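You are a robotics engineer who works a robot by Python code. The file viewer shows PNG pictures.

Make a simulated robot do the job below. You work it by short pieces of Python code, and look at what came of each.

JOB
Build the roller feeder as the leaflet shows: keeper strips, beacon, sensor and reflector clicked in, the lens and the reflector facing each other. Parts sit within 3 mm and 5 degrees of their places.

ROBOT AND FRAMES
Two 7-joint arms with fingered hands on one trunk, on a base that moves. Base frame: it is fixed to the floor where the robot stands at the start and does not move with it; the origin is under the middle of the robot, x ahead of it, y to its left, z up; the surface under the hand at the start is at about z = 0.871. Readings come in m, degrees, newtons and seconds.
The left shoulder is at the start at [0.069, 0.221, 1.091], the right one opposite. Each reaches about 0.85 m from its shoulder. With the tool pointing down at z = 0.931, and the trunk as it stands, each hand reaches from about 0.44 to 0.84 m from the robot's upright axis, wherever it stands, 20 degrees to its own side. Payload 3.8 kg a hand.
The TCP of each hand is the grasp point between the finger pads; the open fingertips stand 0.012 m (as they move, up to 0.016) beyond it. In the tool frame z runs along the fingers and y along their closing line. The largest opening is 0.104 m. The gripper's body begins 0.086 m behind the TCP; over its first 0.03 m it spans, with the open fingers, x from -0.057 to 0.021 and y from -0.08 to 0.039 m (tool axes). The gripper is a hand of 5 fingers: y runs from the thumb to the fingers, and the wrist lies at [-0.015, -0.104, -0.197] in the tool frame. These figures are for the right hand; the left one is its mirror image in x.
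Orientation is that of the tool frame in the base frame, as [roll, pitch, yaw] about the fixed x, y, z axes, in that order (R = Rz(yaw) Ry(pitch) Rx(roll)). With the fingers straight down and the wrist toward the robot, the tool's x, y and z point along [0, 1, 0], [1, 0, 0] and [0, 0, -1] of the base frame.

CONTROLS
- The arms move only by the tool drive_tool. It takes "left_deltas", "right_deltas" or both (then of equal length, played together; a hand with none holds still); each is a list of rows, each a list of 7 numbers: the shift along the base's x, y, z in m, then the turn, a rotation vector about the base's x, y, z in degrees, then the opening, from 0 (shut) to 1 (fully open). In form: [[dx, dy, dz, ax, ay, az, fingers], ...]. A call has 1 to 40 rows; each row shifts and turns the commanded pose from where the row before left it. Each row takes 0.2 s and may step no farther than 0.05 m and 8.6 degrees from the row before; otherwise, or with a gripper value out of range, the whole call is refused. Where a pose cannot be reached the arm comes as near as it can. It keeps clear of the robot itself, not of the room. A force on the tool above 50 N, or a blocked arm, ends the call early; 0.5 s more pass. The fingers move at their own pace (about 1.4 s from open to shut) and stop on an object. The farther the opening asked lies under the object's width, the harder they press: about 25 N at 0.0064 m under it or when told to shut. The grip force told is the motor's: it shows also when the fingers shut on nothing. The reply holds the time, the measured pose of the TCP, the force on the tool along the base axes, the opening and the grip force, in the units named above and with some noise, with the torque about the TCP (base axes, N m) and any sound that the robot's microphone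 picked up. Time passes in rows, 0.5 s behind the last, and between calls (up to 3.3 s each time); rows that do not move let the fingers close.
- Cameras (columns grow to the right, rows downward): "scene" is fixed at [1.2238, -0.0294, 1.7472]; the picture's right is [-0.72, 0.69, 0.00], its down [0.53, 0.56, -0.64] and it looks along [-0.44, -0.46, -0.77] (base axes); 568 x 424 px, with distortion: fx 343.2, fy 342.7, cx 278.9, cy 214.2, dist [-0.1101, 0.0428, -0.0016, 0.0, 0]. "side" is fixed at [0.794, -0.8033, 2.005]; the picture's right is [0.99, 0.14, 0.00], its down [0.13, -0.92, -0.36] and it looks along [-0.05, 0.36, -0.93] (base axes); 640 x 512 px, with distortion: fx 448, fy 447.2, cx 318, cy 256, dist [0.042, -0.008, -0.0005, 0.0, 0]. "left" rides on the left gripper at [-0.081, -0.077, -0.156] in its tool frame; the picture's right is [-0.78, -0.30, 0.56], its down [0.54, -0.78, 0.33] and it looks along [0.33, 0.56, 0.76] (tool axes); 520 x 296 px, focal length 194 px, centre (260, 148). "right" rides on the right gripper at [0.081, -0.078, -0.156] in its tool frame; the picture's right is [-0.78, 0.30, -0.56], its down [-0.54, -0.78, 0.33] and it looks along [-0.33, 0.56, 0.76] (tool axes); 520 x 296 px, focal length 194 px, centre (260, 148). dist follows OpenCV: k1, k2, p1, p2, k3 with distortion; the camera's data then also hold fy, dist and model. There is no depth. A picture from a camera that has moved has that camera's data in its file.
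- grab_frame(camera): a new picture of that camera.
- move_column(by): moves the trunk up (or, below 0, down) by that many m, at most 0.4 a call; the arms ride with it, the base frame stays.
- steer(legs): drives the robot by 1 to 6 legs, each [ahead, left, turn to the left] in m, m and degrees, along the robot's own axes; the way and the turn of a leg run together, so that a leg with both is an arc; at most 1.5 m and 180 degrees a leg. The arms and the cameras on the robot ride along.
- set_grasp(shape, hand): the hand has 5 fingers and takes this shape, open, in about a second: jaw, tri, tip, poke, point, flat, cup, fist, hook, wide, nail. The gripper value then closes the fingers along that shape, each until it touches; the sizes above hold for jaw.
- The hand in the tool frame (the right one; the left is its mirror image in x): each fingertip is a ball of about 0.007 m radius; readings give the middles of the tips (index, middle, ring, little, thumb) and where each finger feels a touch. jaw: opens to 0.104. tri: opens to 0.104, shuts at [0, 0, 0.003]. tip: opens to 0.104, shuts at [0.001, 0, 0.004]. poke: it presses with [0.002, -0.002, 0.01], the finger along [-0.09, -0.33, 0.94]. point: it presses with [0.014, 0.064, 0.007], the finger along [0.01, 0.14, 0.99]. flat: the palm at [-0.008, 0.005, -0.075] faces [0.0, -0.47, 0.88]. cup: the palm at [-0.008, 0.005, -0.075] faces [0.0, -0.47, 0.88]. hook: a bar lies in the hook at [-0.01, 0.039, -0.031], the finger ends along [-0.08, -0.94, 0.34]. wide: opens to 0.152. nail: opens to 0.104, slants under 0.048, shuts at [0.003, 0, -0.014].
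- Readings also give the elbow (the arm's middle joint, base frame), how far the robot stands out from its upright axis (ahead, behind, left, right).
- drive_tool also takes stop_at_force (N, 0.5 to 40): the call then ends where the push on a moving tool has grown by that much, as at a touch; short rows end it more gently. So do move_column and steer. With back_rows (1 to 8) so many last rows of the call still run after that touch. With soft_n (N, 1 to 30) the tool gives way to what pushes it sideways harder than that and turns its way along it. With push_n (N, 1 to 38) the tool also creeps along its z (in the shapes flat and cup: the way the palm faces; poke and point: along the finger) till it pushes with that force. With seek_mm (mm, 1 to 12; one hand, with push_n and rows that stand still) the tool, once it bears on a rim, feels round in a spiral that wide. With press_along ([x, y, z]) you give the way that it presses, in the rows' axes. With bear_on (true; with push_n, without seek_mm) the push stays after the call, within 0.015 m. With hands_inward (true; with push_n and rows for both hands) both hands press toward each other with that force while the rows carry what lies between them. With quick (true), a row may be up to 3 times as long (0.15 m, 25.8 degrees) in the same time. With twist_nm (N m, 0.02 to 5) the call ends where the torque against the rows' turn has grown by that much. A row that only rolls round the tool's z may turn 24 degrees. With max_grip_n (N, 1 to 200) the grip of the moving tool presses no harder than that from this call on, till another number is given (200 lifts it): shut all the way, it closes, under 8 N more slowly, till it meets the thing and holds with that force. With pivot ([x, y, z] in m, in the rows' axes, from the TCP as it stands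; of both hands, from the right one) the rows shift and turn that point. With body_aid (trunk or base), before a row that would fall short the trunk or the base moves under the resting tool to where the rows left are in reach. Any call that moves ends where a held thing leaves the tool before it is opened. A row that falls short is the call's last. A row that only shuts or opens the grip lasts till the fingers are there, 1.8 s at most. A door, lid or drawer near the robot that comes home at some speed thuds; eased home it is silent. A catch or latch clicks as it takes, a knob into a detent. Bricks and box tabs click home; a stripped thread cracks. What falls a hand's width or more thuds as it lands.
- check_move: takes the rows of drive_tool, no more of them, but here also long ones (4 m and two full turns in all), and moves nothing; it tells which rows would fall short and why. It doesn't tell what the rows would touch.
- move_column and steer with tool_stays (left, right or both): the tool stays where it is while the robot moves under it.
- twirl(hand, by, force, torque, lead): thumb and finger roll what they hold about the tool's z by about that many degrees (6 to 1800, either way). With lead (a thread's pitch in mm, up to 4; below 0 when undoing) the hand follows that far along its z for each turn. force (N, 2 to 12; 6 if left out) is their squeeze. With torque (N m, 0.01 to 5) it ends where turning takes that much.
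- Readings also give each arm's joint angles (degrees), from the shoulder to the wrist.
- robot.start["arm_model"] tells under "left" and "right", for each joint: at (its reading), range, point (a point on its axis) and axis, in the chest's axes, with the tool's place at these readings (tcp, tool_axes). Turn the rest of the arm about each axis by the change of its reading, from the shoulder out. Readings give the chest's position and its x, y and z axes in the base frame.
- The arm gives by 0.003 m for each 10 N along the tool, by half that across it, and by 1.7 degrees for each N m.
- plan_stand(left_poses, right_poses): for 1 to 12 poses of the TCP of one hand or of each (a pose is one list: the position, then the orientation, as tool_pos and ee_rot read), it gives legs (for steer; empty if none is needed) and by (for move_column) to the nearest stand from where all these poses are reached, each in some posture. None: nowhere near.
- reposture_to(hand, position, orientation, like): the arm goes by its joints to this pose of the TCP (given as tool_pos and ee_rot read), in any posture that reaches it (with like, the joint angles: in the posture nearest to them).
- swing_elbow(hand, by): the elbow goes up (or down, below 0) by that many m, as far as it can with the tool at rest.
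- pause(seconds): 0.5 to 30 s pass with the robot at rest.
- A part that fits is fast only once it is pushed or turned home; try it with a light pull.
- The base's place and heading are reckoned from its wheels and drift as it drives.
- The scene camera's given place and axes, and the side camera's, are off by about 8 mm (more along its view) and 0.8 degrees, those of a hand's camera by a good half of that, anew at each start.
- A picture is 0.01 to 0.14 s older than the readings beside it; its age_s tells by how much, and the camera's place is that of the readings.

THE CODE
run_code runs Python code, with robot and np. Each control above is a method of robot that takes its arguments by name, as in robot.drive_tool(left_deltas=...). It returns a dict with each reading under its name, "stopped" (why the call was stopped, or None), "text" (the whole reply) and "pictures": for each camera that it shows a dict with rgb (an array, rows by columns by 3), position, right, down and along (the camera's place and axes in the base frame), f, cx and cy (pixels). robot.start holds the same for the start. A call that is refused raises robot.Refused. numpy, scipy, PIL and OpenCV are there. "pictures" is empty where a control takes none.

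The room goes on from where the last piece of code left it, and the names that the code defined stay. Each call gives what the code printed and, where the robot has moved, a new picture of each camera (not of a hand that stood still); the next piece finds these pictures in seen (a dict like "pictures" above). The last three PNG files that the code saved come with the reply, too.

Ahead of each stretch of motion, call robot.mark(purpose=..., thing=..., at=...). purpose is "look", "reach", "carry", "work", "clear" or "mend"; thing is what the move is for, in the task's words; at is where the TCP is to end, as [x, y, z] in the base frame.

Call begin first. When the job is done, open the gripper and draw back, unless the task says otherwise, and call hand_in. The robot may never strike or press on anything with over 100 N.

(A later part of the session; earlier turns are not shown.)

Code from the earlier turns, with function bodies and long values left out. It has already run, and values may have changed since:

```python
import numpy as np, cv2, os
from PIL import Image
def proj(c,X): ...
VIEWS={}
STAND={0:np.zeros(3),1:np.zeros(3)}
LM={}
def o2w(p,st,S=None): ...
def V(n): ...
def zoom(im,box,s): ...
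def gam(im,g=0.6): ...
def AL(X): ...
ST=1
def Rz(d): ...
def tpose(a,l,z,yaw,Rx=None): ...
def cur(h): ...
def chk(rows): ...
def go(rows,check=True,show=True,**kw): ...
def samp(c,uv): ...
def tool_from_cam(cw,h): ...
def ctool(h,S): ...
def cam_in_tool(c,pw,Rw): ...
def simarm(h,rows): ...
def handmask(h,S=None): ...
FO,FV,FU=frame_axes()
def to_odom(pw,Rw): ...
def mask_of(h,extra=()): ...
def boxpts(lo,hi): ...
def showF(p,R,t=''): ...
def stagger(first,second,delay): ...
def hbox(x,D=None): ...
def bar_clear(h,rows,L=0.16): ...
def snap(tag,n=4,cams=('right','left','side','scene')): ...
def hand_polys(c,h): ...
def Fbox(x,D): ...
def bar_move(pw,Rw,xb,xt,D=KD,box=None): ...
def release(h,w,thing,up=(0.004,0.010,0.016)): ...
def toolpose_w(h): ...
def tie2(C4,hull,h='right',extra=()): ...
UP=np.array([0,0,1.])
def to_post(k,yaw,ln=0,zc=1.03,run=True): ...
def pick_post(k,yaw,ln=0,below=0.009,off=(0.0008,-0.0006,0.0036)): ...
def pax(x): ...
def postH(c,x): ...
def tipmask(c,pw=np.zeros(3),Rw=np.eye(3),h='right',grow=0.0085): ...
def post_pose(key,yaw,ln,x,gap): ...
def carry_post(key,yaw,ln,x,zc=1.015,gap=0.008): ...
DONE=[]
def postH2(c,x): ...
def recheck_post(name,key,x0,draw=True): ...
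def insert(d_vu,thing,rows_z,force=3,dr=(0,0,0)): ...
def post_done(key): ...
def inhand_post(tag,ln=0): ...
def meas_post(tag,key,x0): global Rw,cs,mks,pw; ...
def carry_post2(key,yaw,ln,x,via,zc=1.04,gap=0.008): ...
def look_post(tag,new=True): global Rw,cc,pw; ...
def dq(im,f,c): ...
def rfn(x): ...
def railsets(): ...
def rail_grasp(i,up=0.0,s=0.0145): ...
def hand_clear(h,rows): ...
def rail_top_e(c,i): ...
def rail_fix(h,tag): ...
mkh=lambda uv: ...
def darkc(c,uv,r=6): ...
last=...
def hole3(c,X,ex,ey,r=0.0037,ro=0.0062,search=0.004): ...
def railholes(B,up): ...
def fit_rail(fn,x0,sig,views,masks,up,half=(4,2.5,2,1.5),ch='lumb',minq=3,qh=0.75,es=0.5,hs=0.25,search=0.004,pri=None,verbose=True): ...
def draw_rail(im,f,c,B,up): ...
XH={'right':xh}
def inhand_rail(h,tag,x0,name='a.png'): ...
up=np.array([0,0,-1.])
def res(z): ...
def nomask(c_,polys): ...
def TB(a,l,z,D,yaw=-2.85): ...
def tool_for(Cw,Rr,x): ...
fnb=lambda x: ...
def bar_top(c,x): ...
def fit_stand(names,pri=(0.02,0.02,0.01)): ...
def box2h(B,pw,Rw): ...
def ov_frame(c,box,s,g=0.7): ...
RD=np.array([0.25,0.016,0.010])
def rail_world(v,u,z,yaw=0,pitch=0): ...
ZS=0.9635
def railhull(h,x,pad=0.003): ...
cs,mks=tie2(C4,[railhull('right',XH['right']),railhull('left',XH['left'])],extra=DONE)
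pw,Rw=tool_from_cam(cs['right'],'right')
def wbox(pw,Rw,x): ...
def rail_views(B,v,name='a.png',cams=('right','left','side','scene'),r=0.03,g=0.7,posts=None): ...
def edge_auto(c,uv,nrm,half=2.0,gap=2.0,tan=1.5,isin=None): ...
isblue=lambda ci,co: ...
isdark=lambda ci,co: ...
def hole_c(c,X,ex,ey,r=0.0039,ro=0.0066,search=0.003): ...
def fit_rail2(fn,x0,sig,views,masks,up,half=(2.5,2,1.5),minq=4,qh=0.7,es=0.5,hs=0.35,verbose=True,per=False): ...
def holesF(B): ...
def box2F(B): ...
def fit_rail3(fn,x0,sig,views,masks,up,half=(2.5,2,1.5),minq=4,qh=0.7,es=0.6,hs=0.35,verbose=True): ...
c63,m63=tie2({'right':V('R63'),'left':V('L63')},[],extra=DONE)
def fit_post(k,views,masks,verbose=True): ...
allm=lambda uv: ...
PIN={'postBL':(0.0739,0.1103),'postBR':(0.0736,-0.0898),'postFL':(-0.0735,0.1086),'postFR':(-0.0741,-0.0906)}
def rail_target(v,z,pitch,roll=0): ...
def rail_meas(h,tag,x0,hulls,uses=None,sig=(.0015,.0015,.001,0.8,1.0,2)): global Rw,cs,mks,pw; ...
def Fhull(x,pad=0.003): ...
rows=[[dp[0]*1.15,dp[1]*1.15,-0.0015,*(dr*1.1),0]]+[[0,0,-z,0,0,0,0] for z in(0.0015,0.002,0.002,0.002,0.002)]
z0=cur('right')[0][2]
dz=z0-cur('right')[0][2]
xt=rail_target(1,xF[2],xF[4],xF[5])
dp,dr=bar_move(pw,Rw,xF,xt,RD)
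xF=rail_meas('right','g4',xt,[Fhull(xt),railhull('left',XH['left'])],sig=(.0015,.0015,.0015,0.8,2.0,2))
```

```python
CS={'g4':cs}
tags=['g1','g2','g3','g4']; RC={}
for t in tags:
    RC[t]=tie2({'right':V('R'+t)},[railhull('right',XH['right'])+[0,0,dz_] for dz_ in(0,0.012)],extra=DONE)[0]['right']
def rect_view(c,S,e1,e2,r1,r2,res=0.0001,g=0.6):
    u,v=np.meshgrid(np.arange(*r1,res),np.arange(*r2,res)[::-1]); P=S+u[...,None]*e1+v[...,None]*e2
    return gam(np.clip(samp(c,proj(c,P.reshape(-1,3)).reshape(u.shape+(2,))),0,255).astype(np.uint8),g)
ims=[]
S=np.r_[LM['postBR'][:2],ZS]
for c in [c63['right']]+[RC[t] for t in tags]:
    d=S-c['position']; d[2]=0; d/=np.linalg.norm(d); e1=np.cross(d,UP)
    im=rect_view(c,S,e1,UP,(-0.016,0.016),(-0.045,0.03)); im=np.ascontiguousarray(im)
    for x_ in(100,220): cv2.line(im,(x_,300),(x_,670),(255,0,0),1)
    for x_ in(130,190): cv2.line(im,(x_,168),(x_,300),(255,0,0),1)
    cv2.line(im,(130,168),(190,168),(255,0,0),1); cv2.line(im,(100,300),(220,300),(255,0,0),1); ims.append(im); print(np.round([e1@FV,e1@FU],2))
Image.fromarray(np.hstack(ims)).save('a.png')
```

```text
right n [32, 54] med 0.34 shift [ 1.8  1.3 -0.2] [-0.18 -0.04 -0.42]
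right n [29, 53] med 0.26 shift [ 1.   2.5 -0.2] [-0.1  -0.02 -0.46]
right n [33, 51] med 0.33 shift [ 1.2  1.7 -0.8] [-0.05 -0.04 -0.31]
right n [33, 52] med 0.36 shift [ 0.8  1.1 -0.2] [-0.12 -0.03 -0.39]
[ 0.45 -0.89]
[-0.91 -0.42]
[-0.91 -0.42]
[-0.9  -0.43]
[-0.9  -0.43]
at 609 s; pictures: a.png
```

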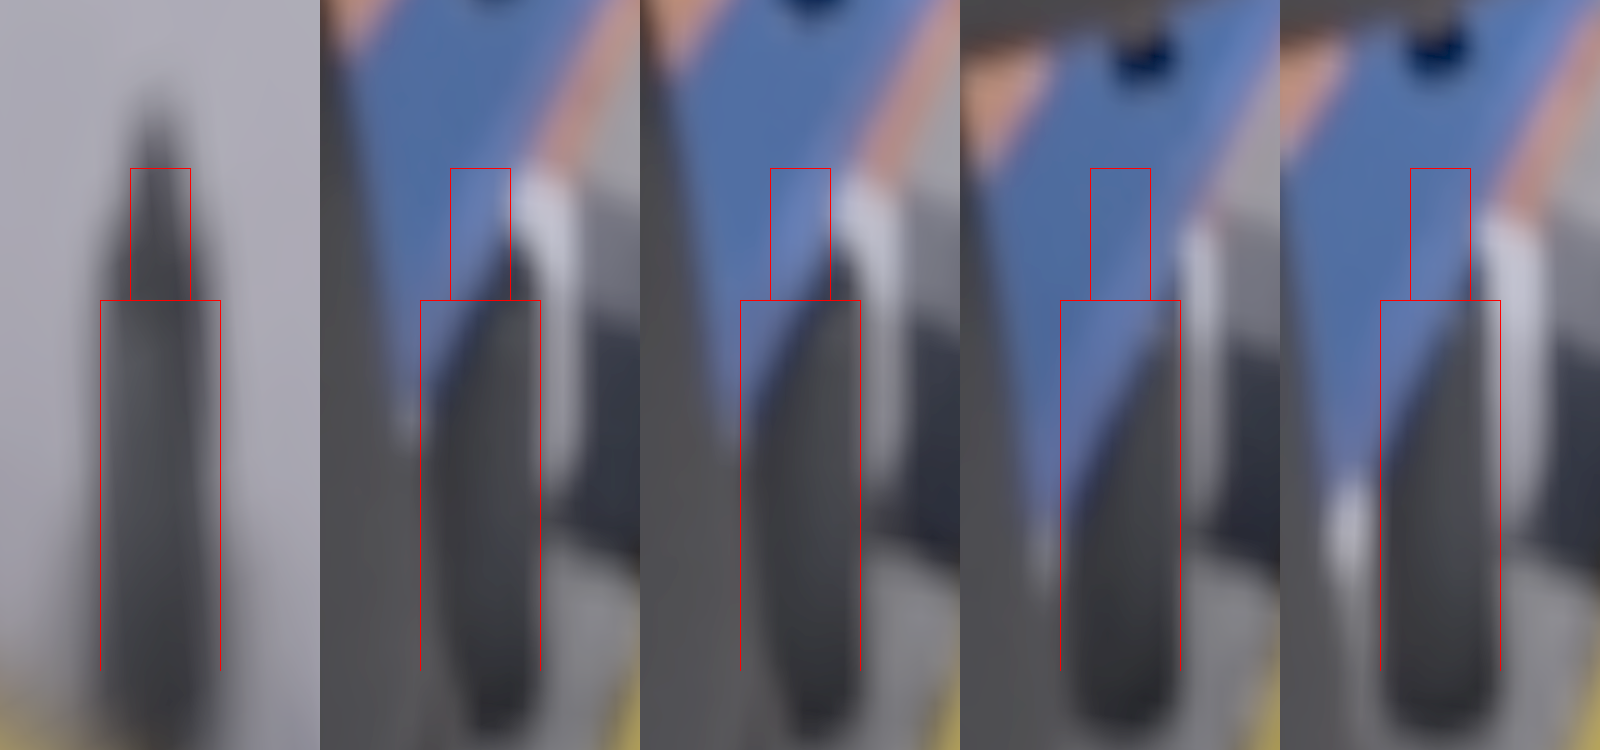

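```python
Q=Rz(-np.degrees(STAND[ST][2])); vO,uO=Q@FV,Q@FU
ang=0.5; dp=vO*0.1*np.radians(ang)
r=go({'right':[[*(dp*.5+[0,0,-0.0003]),0,0,ang/2,0]]*2+[[0]*7]*2},check=False,stop_at_force=3)
xt=xF+[0.0008,0,0,ang,0,0]
xF=rail_meas('right','g5',xt,[Fhull(xt),railhull('left',XH['left'])],sig=(.0015,.0015,.002,0.8,2.5,2))
def post_strip(k,cl,name='b.png'):
    ims=[]; S=np.r_[LM[k][:2],ZS]
    for c in cl:
        d=S-c['position']; d[2]=0; d/=np.linalg.norm(d); e1=np.cross(d,UP); im=np.ascontiguousarray(rect_view(c,S,e1,UP,(-0.016,0.016),(-0.045,0.03)))
        for x_ in(100,220): cv2.line(im,(x_,300),(x_,670),(255,0,0),1)
        for x_ in(130,190): cv2.line(im,(x_,168),(x_,300),(255,0,0),1)
        cv2.line(im,(130,168),(190,168),(255,0,0),1); cv2.line(im,(100,300),(220,300),(255,0,0),1); ims.append(im); print(np.round([e1@FV,e1@FU],2),end=' ')
    Image.fromarray(np.hstack(ims)).save(name)
post_strip('postBR',[RC['g4'],cs['right'],CS['g4']['side'],cs['side']])
```

```text
t=609.9 stopped=None
 right: p=[0.6359, -0.7341, 0.981] rot=[179.4, -0.2, 77.5] F=[-0.4, -0.2, 1.6] T=[-0.03, 0.0, -0.01] w=0.0111 g=10.0 q=[82.1, 7.2, -81.4, 61.3, 47.0, -66.7, 54.6] el=[0.2468, -0.8955, 1.1775]
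 left_mean force: [0.21, -0.24, -0.96]
 left_touch: [[-0.0093, 0.0063, 0.0049], [0.0091, 0.0063, 0.0037], None, None, [-0.0001, -0.01, 0.003]]
 right_mean force: [-0.14, 0.28, 1.77]
 right_touch: [[0.0086, 0.0068, 0.0039], [-0.0093, 0.0064, 0.0044], None, None, [0.0001, -0.0089, 0.0023]]
 right joints allow a turn about the tool's z of: [50.0, -70.0]
  table right [ 0.7622 -0.462   0.981   2.4013]
right n [33, 53] med 0.33 shift [ 1.1  2.1 -0.6] [-0.17 -0.05 -0.38]
left n [29, 27] med 0.16 shift [ 1.7  0.4 -1. ] [-0.01 -0.06 -0.05]
side n [62, 9] med 0.21 shift [0.6 0.3 2.6] [ 0.01 -0.02  0.06]
scene n [16, 38] med 0.5 shift [ 0.1 -0.7 -0.4] [-0.   -0.02  0.03]
vis v,u,z-top [75.8 10.5 52.3] yaw 3.8 lean v,u [ 0.75 -0.01]
read v,u,z-top [76.1  8.9 52.7] yaw 4.18 lean v,u [0.58 0.24]
rail [75.2 10.2 49. ] [ 0.31 -3.06 -1.94] sd [0.54 0.41 1.1 ] [0.28 0.58 1.76] n [46] bias [0.34 0.19] med 0.1 holes [(0, 0, [-0.1, 0.1])]
     ['right'] holes [[74.7, 110.0, 971.9], [75.8, -89.7, 982.6]]
rail [75.  10.5 51.3] [ 0.18 -3.77 -1.45] sd [0.39 0.29 1.21] [0.21 0.71 1.82] n [24, 42, 26] bias [ 0.37  0.42  0.75  0.06 -0.05  0.12] med 0.23 holes [(0, 0, [-0.1, 0.3]), (1, 0, [0.4, 0.4]), (1, 1, [0.0, 0.2])]
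     ['left', 'side', 'scene'] holes [[74.7, 110.3, 973.0], [75.4, -89.3, 986.1]]
rail [74.8 10.3 49.9] [ 0.11 -3.47 -1.47] sd [0.18 0.17 0.4 ] [0.09 0.22 1.62] n [46, 26, 42, 26] bias [ 0.35  0.03  0.38  0.73  0.23  0.07 -0.05  0.12] med 0.19 holes [(0, 0, [0.0, 0.2]), (1, 0, [-0.3, 0.1]), (2, 0, [0.4, 0.2]), (2, 1, [0.0, 0.1])]
     ['right', 'left', 'side', 'scene'] holes [[74.6, 110.1, 972.1], [75.0, -89.6, 984.2]]
[-0.9  -0.43] [-0.9  -0.44] [-0.42  0.91] [-0.42  0.91]
at 610 s; pictures: scene, side, a.png, b.png
```

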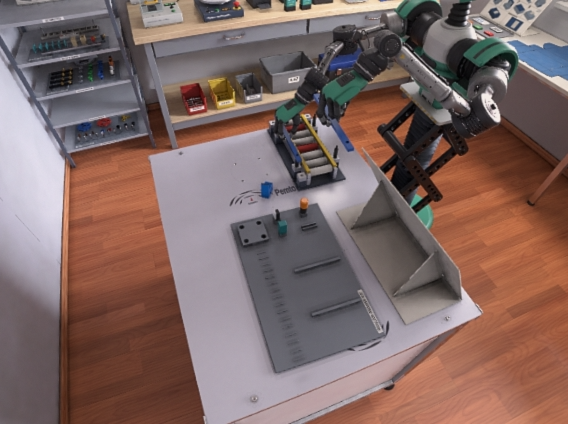

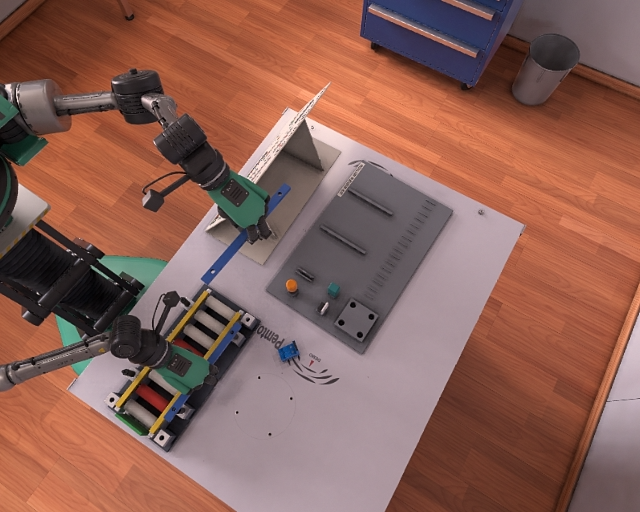

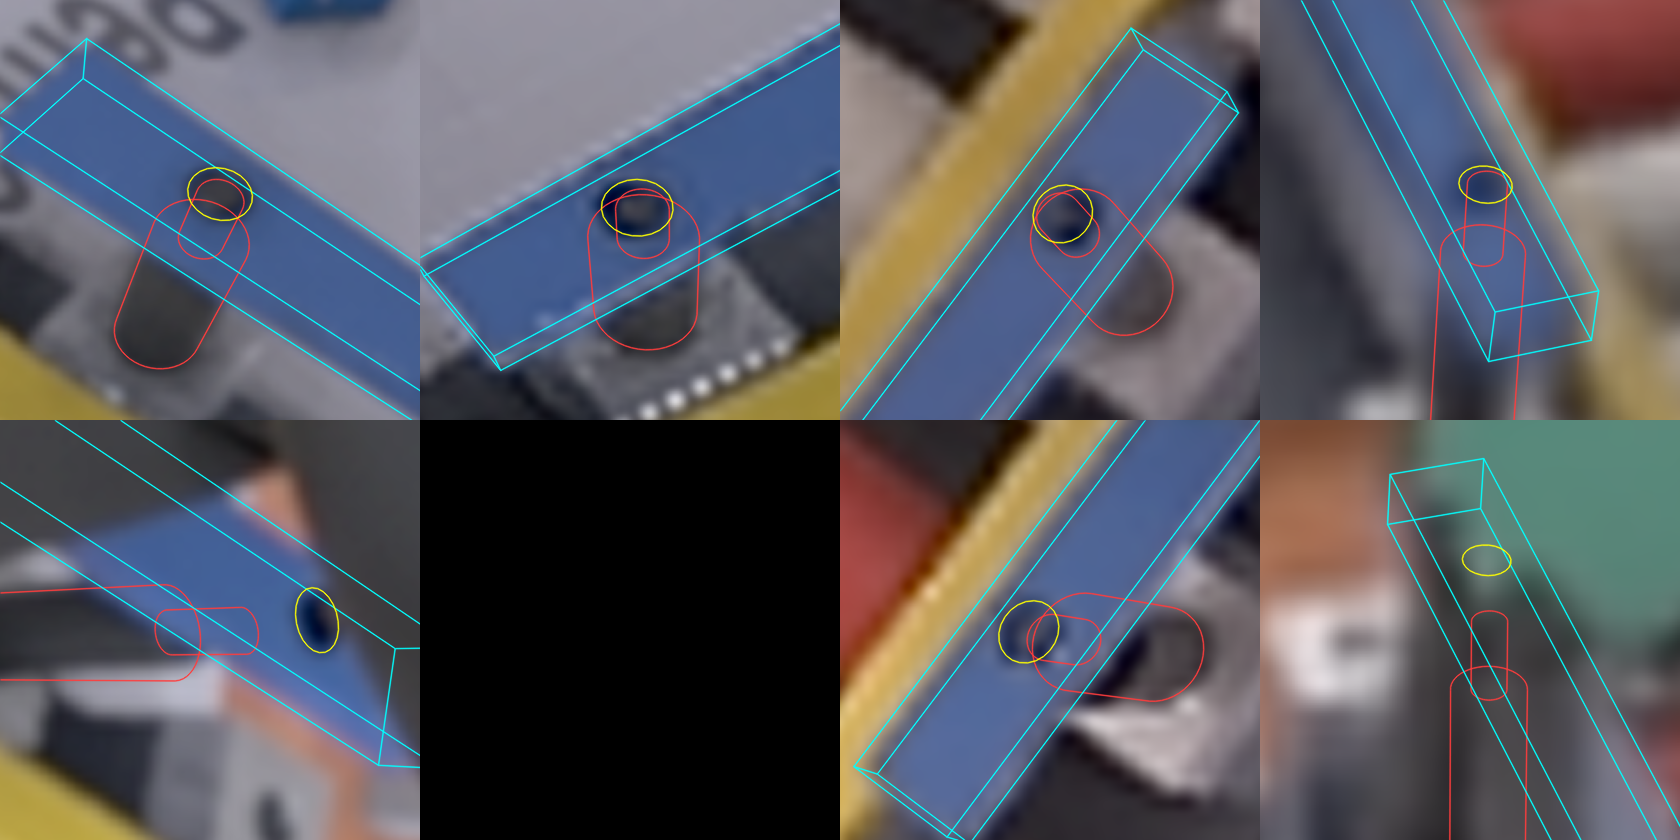

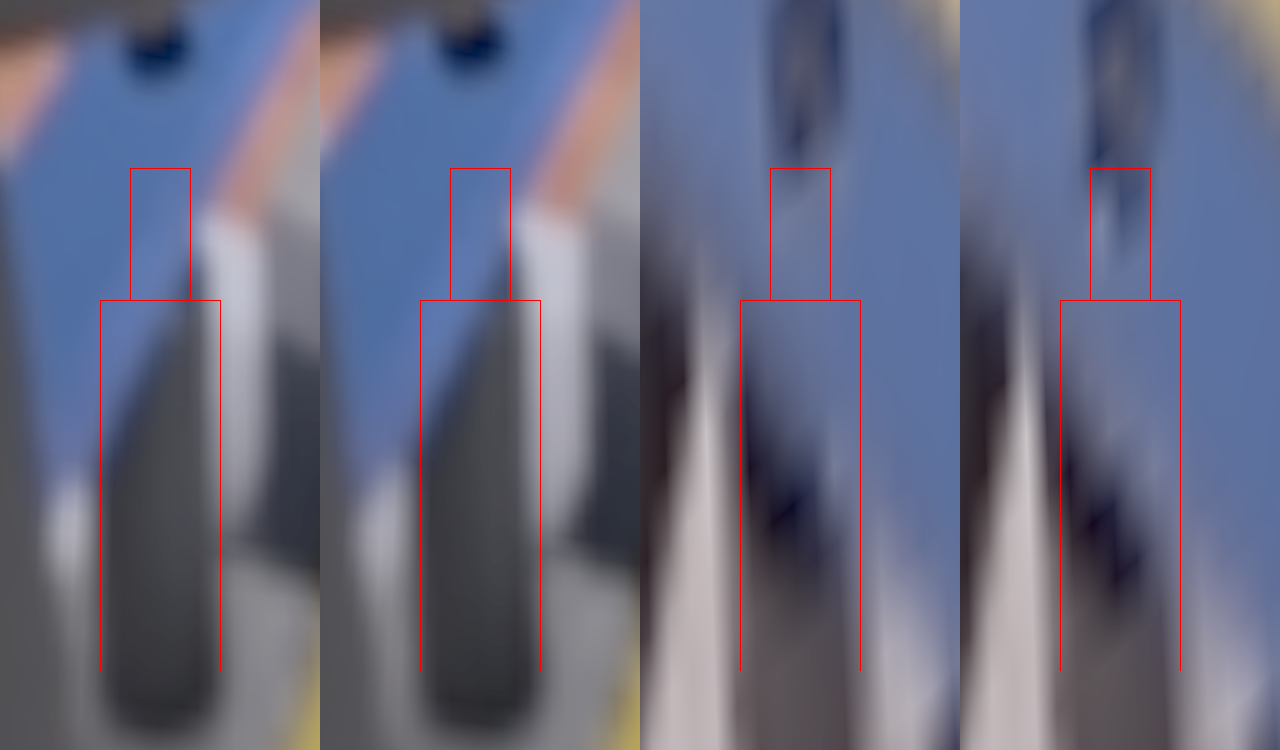

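```python
r=go({'right':[[0,0,0.0018,0,0,0,0],[*(-vO*0.0009+[0,0,0.0015]),0,0,0,0]]},check=False,stop_at_force=4)
xt=xF+[-0.0009,0,0.0025,0,0,0]
xF=rail_meas('right','g6',xt,[Fhull(xt),railhull('left',XH['left'])],sig=(.0015,.0015,.002,0.8,2.5,2))
post_strip('postBR',[RC['g2'],cs['right'],CS['g4']['side'],cs['side']])
```

```text
t=610.8 stopped=None
 right: p=[0.6354, -0.7321, 0.9818] rot=[179.4, -0.2, 77.5] F=[-0.4, -0.1, -1.4] T=[0.02, 0.03, -0.02] w=0.011 g=10.3 q=[82.2, 7.3, -81.3, 61.6, 47.0, -67.0, 54.6] el=[0.2476, -0.8931, 1.179]
 left_touch: [[-0.0084, 0.0059, 0.0043], [0.0088, 0.0071, 0.0038], None, None, [-0.0005, -0.0097, 0.0027]]
 right_touch: [[0.0093, 0.0065, 0.0042], [-0.0091, 0.0057, 0.0048], None, None, [-0.0003, -0.0087, 0.0029]]
 right joints allow a turn about the tool's z of: [50.0, -70.0]
  table right [ 0.7612 -0.4602  0.9818  2.4013]
right n [35, 54] med 0.33 shift [ 1.   2.1 -0.3] [-0.21 -0.05 -0.32]
left n [29, 27] med 0.19 shift [ 1.6  0.4 -1.2] [-0.01 -0.05 -0.05]
side n [64, 9] med 0.21 shift [0.6 0.3 2.6] [ 0.01 -0.02  0.06]
scene n [17, 38] med 0.46 shift [ 0.1 -0.7 -0.4] [-0.   -0.02  0.03]
vis v,u,z-top [75.4 11.  53.4] yaw 3.84 lean v,u [ 0.62 -0.09]
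read v,u,z-top [75.  10.6 53.5] yaw 4.18 lean v,u [0.58 0.24]
rail [73.7 10.8 52.2] [ 0.61 -2.2  -1.33] sd [0.79 0.39 1.55] [0.39 0.79 1.74] n [46] bias [0.49 0.17] med 0.1 holes [(0, 0, [-0.0, -0.1])]
     ['right'] holes [[72.7, 110.7, 976.6], [74.8, -89.1, 984.3]]
rail [74.8 10.5 51.4] [ 1.16 -1.8  -0.94] sd [0.38 0.28 1.13] [0.21 0.67 1.83] n [26, 44, 25] bias [0.36 0.25 0.23 0.03 0.08 0.21] med 0.18 holes [(0, 0, [-0.1, 0.2]), (1, 0, [0.1, 0.0]), (1, 1, [0.2, -0.0])]
     ['left', 'side', 'scene'] holes [[72.8, 110.4, 976.5], [76.8, -89.4, 982.8]]
rail [74.4 10.6 50.6] [ 1.   -1.3  -1.14] sd [0.14 0.16 0.27] [0.08 0.16 1.54] n [46, 27, 44, 25] bias [0.53 0.25 0.33 0.25 0.09 0.04 0.05 0.2 ] med 0.17 holes [(0, 0, [-0.3, -0.2]), (0, 1, [-0.1, 0.1]), (1, 0, [-0.0, 0.2]), (2, 0, [0.1, 0.1]), (2, 1, [0.2, 0.2])]
     ['right', 'left', 'side', 'scene'] holes [[72.7, 110.6, 976.6], [76.2, -89.4, 981.2]]
[-0.91 -0.42] [-0.9  -0.44] [-0.42  0.91] [-0.42  0.91]
at 611 s; pictures: scene, side, a.png, b.png
```

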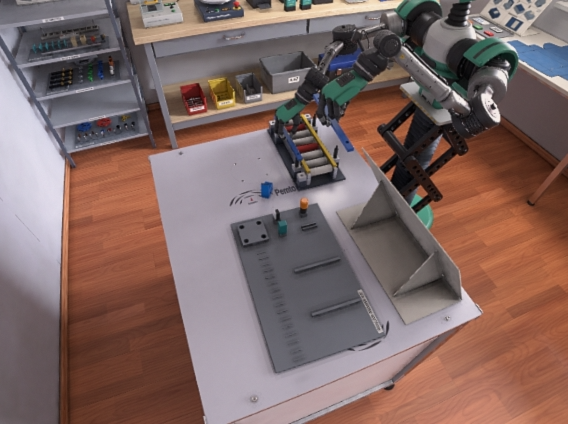

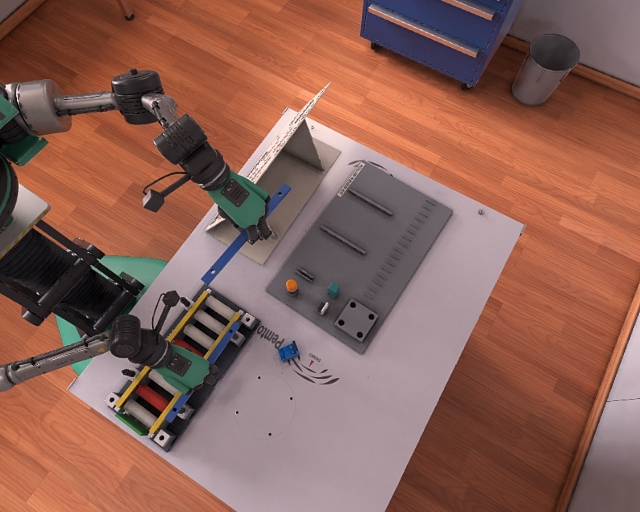

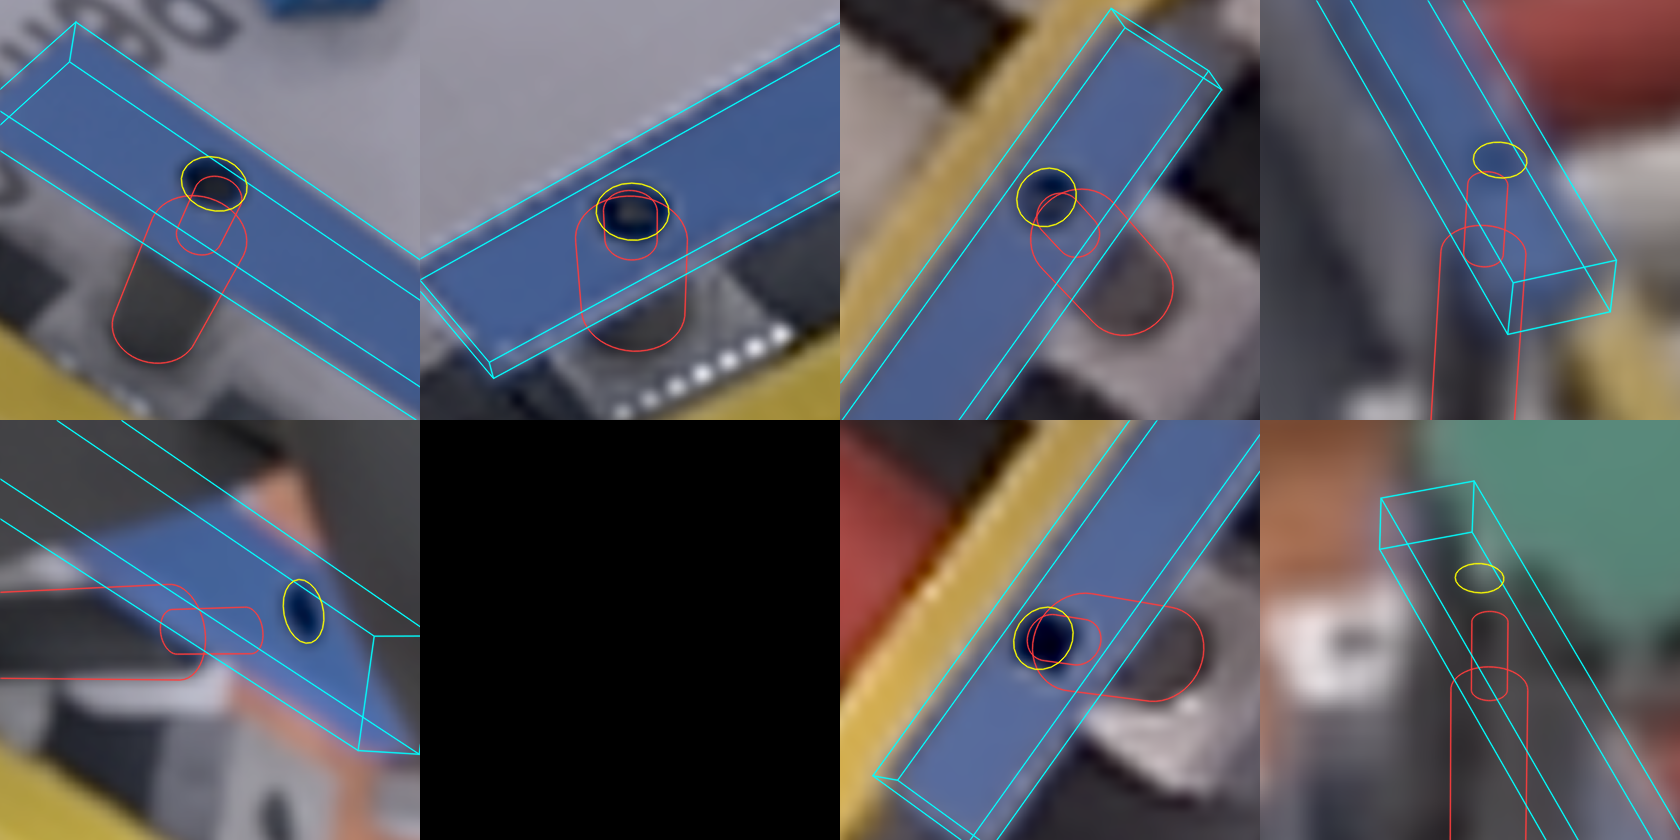

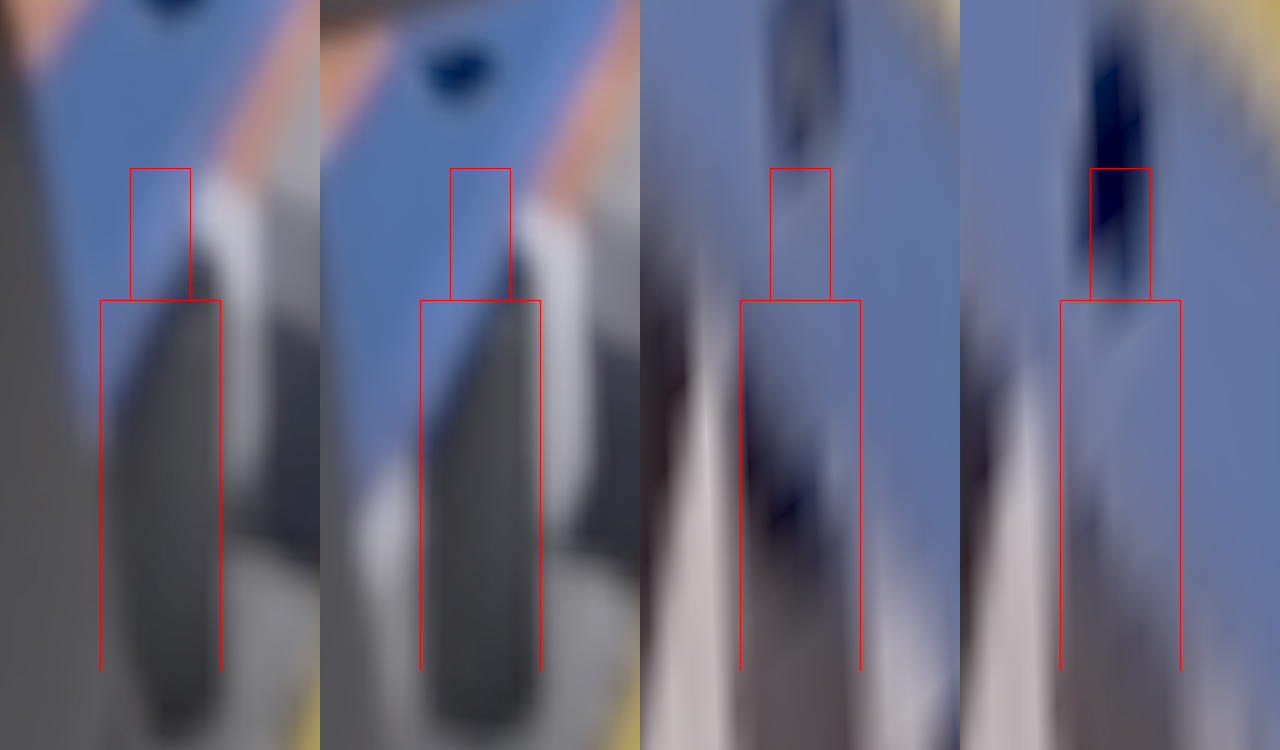

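```python
xt=np.array([0.0739,0.0103,0.9715-FO[2],0,0,xF[5]]); dp,dr=bar_move(pw,Rw,xF,xt,RD); print(dp,dr)
rows=[[0,0,-0.002,*(dr*[.5,.5,0]),0],[*(dp*[.5,.5,0]+[0,0,-0.002]),*(dr*[.5,.5,.5]),0],[*(dp*[.5,.5,0]+[0,0,-0.002]),*(dr*[0,0,.5]),0]]+[[0,0,-0.0015,0,0,0,0]]*4
z0=cur('right')[0][2]
robot.mark(purpose="carry",thing="back guide rail",at=(cur('right')[0]+dp).tolist())
r=go({'right':rows},check=False,stop_at_force=4); print(z0-cur('right')[0][2])
xF=rail_meas('right','g7',xt,[Fhull(xt),railhull('left',XH['left'])],sig=(.0015,.0015,.002,0.8,2.5,2))
```

```text
[-0.0006 -0.0002 -0.0074] [ 1.2462 -0.3615 -1.0013]
t=612.9 stopped=stopped in row 7 (right hand): the force on the tool changed by as much as was asked; the commanded pose now lies on the row's line, as far along as the tool got
 right: p=[0.6353, -0.7331, 0.9737] rot=[179.4, -1.5, 76.5] F=[-0.7, 0.2, -0.3] T=[0.03, -0.02, -0.01] w=0.01 g=9.8 q=[81.1, 7.7, -81.0, 61.8, 46.3, -66.0, 56.0] el=[0.2449, -0.897, 1.1748]
 left_touch: [[-0.009, 0.0059, 0.0043], [0.0088, 0.0072, 0.003], None, None, [0.0, -0.0103, 0.0024]]
 right_touch: [[0.0073, 0.0069, 0.0043], [-0.0095, 0.0064, 0.0045], None, None, [-0.0012, -0.0103, 0.0039]]
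 right joints allow a turn about the tool's z of: [50.0, -70.0]
 stopped in row 7 (right hand): the force on the tool changed by as much as was asked; the commanded pose now lies on the row's line, as far along as the tool got
  table right [ 0.7613 -0.4612  0.9737  1.3877]
0.008099999999999996
right n [22, 53] med 0.26 shift [0.4 2.2 0.4] [-0.02 -0.04 -0.52]
left n [27, 28] med 0.24 shift [ 1.7  0.4 -1.1] [-0.   -0.06 -0.05]
side n [62, 10] med 0.21 shift [0.6 0.3 2.6] [ 0.01 -0.02  0.06]
scene n [14, 36] med 0.43 shift [ 0.2 -0.6 -0.3] [-0.01 -0.02  0.02]
vis v,u,z-top [75.8 10.  46.1] yaw 2.83 lean v,u [0.63 1.4 ]
read v,u,z-top [75.2  9.7 45.4] yaw 3.16 lean v,u [0.52 1.53]
rail [74.5  9.4 42.8] [ 0.27 -0.24 -0.2 ] sd [0.35 0.4  0.64] [0.27 0.55 1.78] n [44] bias [0.5 0.1] med 0.12 holes [(0, 0, [0.2, -0.3]), (0, 1, [-0.1, -0.0])]
     ['right'] holes [[74.1, 109.4, 970.6], [75.0, -90.6, 971.5]]
rail [74.4  9.4 43.4] [ 0.35  0.15 -0.88] sd [0.36 0.28 1.08] [0.2  0.65 1.82] n [23, 44, 25] bias [ 0.49  0.27  0.58  0.01 -0.06  0.12] med 0.32 holes [(0, 0, [-0.2, 0.3]), (1, 0, [-0.0, 0.2]), (1, 1, [0.4, 0.1])]
     ['left', 'side', 'scene'] holes [[73.8, 109.4, 972.0], [75.0, -90.6, 971.4]]
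rail [74.4  9.3 43.1] [ 0.38 -0.    0.01] sd [0.15 0.16 0.28] [0.08 0.17 1.65] n [45, 25, 44, 25] bias [ 0.46  0.35  0.23  0.53  0.16  0.02 -0.07  0.13] med 0.23 holes [(0, 0, [0.1, -0.3]), (0, 1, [-0.1, -0.0]), (1, 0, [-0.3, 0.2]), (2, 0, [-0.0, 0.1]), (2, 1, [0.4, 0.0])]
     ['right', 'left', 'side', 'scene'] holes [[73.7, 109.3, 971.3], [75.0, -90.7, 971.3]]
at 613 s; pictures: scene, right, side, a.png
```

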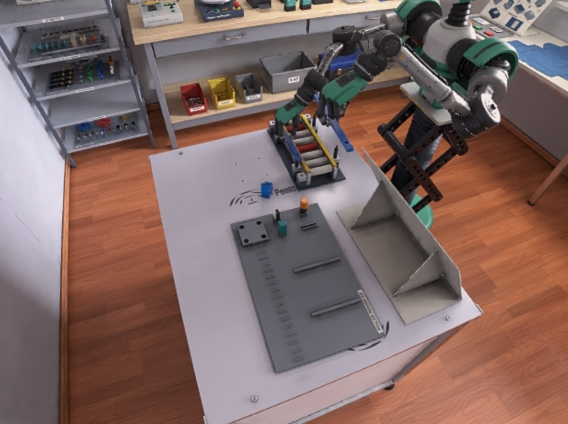

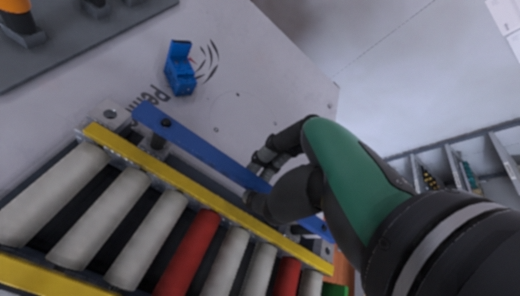

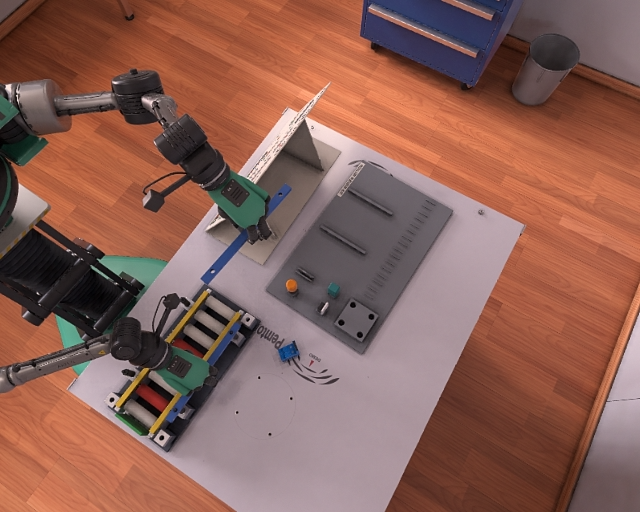

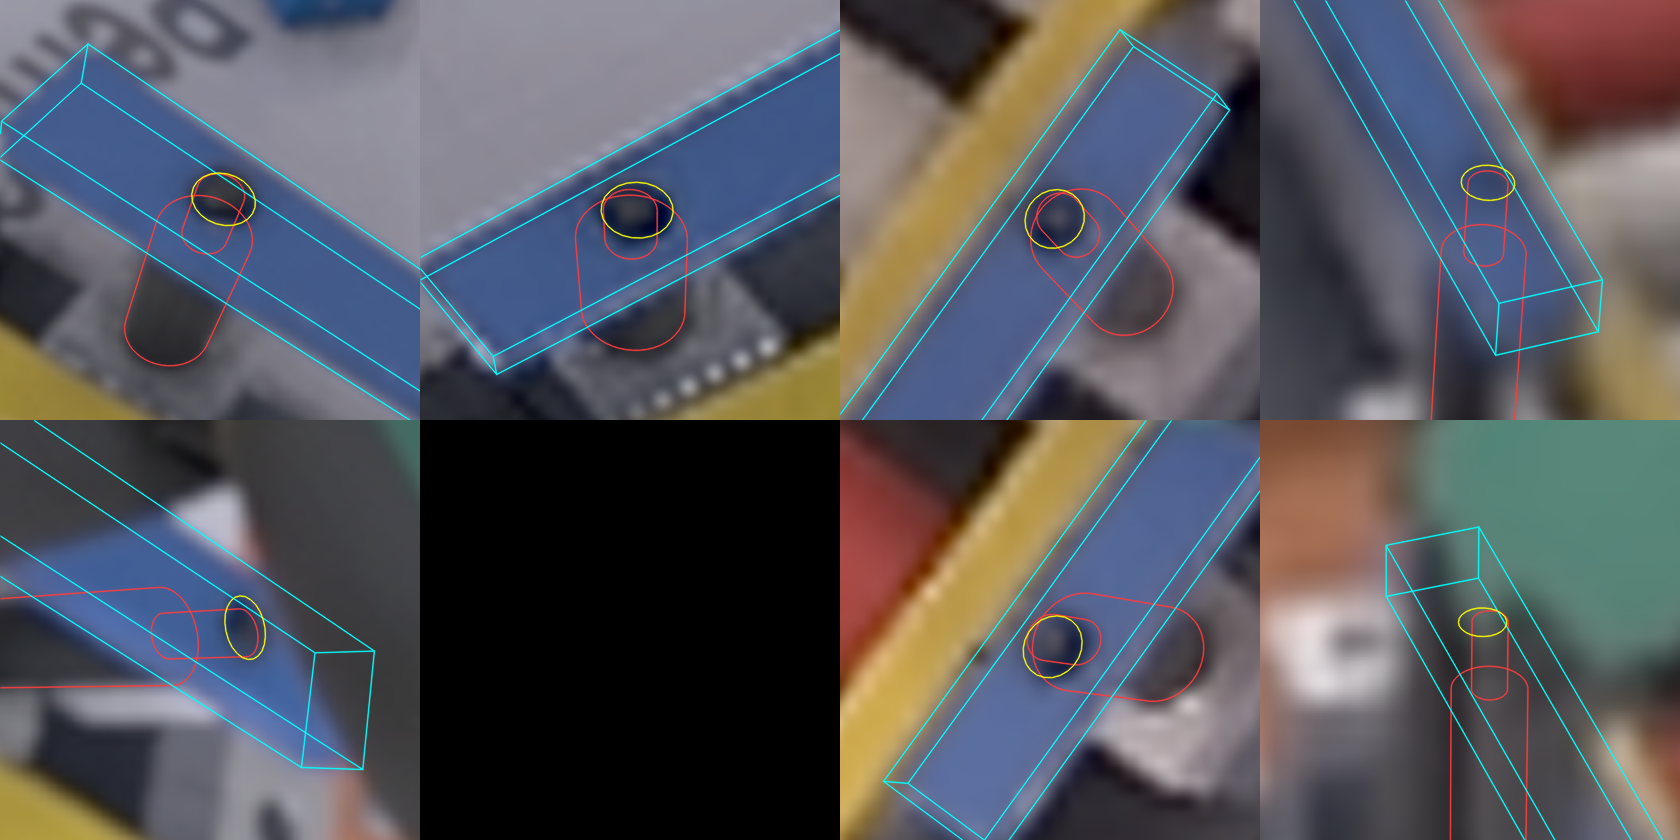

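```python
XB=xF.copy(); ZS=0.9660
r=release('right',0.26,'back guide rail',up=(0.004,0.010,0.016))
Cw,Rr=rail_world(-0.074,0.0095,0.9935); ptw,Rtw=tool_for(Cw,Rr,XH['left']*[1,1,1,1,1,0.8]); pe,Re=to_odom(ptw,Rtw); showF(ptw,Rtw)
pr,Rr_=tpose(0.73,-0.75,1.13,25); p0=cur('right')[0]
rows=stagger(('right',dict(pts=[p0+[0,0,0.06],pr],R1=Rr_,w=0.26,rspan=(0.2,1),rad=0.08)),('left',dict(pts=[pe+[0,0,0.1],pe],R1=Re,w=0,rspan=(0,0.7),rad=0.08,step=0.028)),5)
print(len(rows['left']),np.abs(rows['left']).max(0).round(3))
for h in rows: simarm(h,rows[h])
bar_clear('left',rows['left'],0.125); hand_clear('left',rows['left'])
PL=cur('left')[0]+np.cumsum(rows['left'][:,:3],0); PR=cur('right')[0]+np.cumsum(rows['right'][:,:3],0); print(np.c_[AL(o2w(PL,ST)),AL(o2w(PR,ST))].round(3)); print(chk(rows))
```

```text
t=615.0 stopped=None
 left_touch: [[-0.0085, 0.0066, 0.0043], [0.0082, 0.0067, 0.0043], None, None, [-0.0013, -0.0093, 0.003]]
 right joints allow a turn about the tool's z of: [50.0, -70.0]
 v,u,z-top [-72.8   9.6  68.9] yaw 2.57 lean v,u [ 4.04 -0.82]
22 [0.016 0.018 0.026 0.24  0.416 0.352 0.   ]
 sim right elbow end [ 0.346 -0.906  1.22 ] min z 1.188 leaflet dist elbow 0.608 forearm 0.334 q [ 87.  48. -63.  77.  81. -73.  -1.]
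 sim left elbow end [ 0.404 -0.127  1.141] min z 1.141 leaflet dist elbow 0.224 forearm 0.216 q [ 71.  34. -75. 114.  34. -90.  77.]
 bar-leaflet min 0.046
 hand-leaflet [0.09, 0.09, 0.09, 0.09, 0.09, 0.09, 0.09, 0.1, 0.12, 0.13, 0.14, 0.15, 0.16, 0.17, 0.19, 0.21, 0.22, 0.24, 0.24, 0.24, 0.24, 0.24]
[[ 0.744 -0.204  1.221  0.761 -0.461  1.009]
 [ 0.744 -0.204  1.221  0.761 -0.461  1.022]
 [ 0.744 -0.204  1.221  0.76  -0.465  1.042]
 [ 0.744 -0.204  1.221  0.759 -0.479  1.057]
 [ 0.744 -0.204  1.221  0.757 -0.496  1.067]
 [ 0.741 -0.21   1.218  0.755 -0.515  1.074]
 [ 0.733 -0.225  1.211  0.753 -0.534  1.08 ]
 [ 0.722 -0.246  1.2    0.751 -0.554  1.085]
 [ 0.711 -0.268  1.19   0.749 -0.574  1.089]
 [ 0.7   -0.289  1.179  0.747 -0.593  1.094]
 [ 0.689 -0.311  1.169  0.745 -0.613  1.098]
 [ 0.677 -0.333  1.158  0.742 -0.633  1.103]
 [ 0.666 -0.354  1.147  0.74  -0.652  1.107]
 [ 0.655 -0.376  1.137  0.738 -0.672  1.112]
 [ 0.644 -0.397  1.126  0.736 -0.692  1.116]
 [ 0.633 -0.418  1.113  0.734 -0.711  1.121]
 [ 0.624 -0.436  1.096  0.732 -0.731  1.126]
 [ 0.617 -0.449  1.074  0.731 -0.744  1.129]
 [ 0.614 -0.456  1.049  0.73  -0.75   1.13 ]
 [ 0.613 -0.457  1.023  0.73  -0.75   1.13 ]
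 [ 0.613 -0.457  1.005  0.73  -0.75   1.13 ]
 [ 0.613 -0.457  0.997  0.73  -0.75   1.13 ]]
22 rows: every row is in reach
True
at 615 s; pictures: scene, right, side
```

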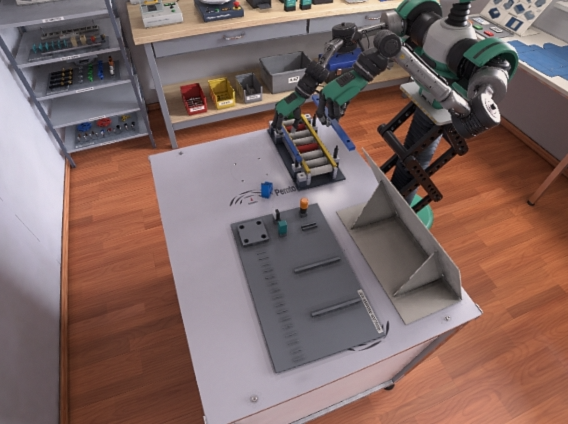

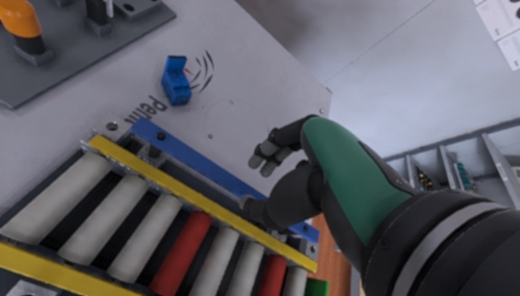

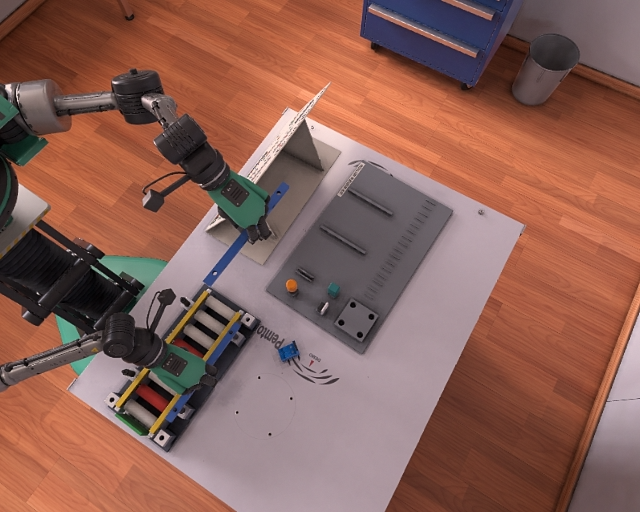

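```python
DONE.append(Fhull(XB,0.002))
C4=snap('h0',6); pwl,Rwl=toolpose_w('left'); ct=ctool('left',VIEWS['Lh0'][0])
vs=[ct]+[cam_in_tool(C4[k],pwl,Rwl) for k in('side','scene')]
mk=[handmask('left')]+[mask_of(None,hand_polys(C4[k],'left')+hand_polys(C4[k],'right')) for k in('side','scene')]
x=XH['left']+[0,0,0,2,0,0]
x=fit_rail3(lambda x:hbox(x,RD),x,(.002,.001,.002,3,3,3),vs[:1],mk[:1],up,half=(5,3,2))
x=fit_rail3(lambda x:hbox(x,RD),x,(.002,.001,.002,3,3,3),vs[:1],mk[:1],up)
im,f=zoom(gam(ct['rgb'],0.7),(150,80,430,260),5); draw_rail(im,f,ct,hbox(x,RD),up); Image.fromarray(im).save('a.png')
ims=[]
for c_ in vs[1:]:
    m=proj(c_,[0.0,0,0.004])[0].astype(int); im,f=zoom(gam(c_['rgb'],0.7),(m[0]-60,m[1]-60,m[0]+60,m[1]+60),6); draw_rail(im,f,c_,hbox(x,RD),up); ims.append(im)
Image.fromarray(np.hstack(ims)).save('b.png'); print(last['left_fingertips'])
```

```text
rail [-0.1 -0.7  2.7] [0.68 1.99 5.35] sd [0.31 0.38 0.75] [0.32 0.55 2.23] n [40] bias [0.13 0.13] med 0.16 holes [(0, 0, [0.1, 0.2]), (0, 1, [-0.0, -0.3])]
rail [-0.2 -0.6  2.8] [0.54 2.21 5.79] sd [0.32 0.36 0.74] [0.35 0.56 2.24] n [39] bias [0.1  0.11] med 0.14 holes [(0, 0, [0.1, 0.2]), (0, 1, [-0.1, -0.3])]
[[-0.0081, 0.011, 0.0049], [0.0085, 0.0115, 0.0031], [0.0253, -0.0042, -0.0656], [0.0371, -0.0054, -0.071], [0.0005, -0.0155, 0.0025]]
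at 615 s; pictures: a.png, b.png
```

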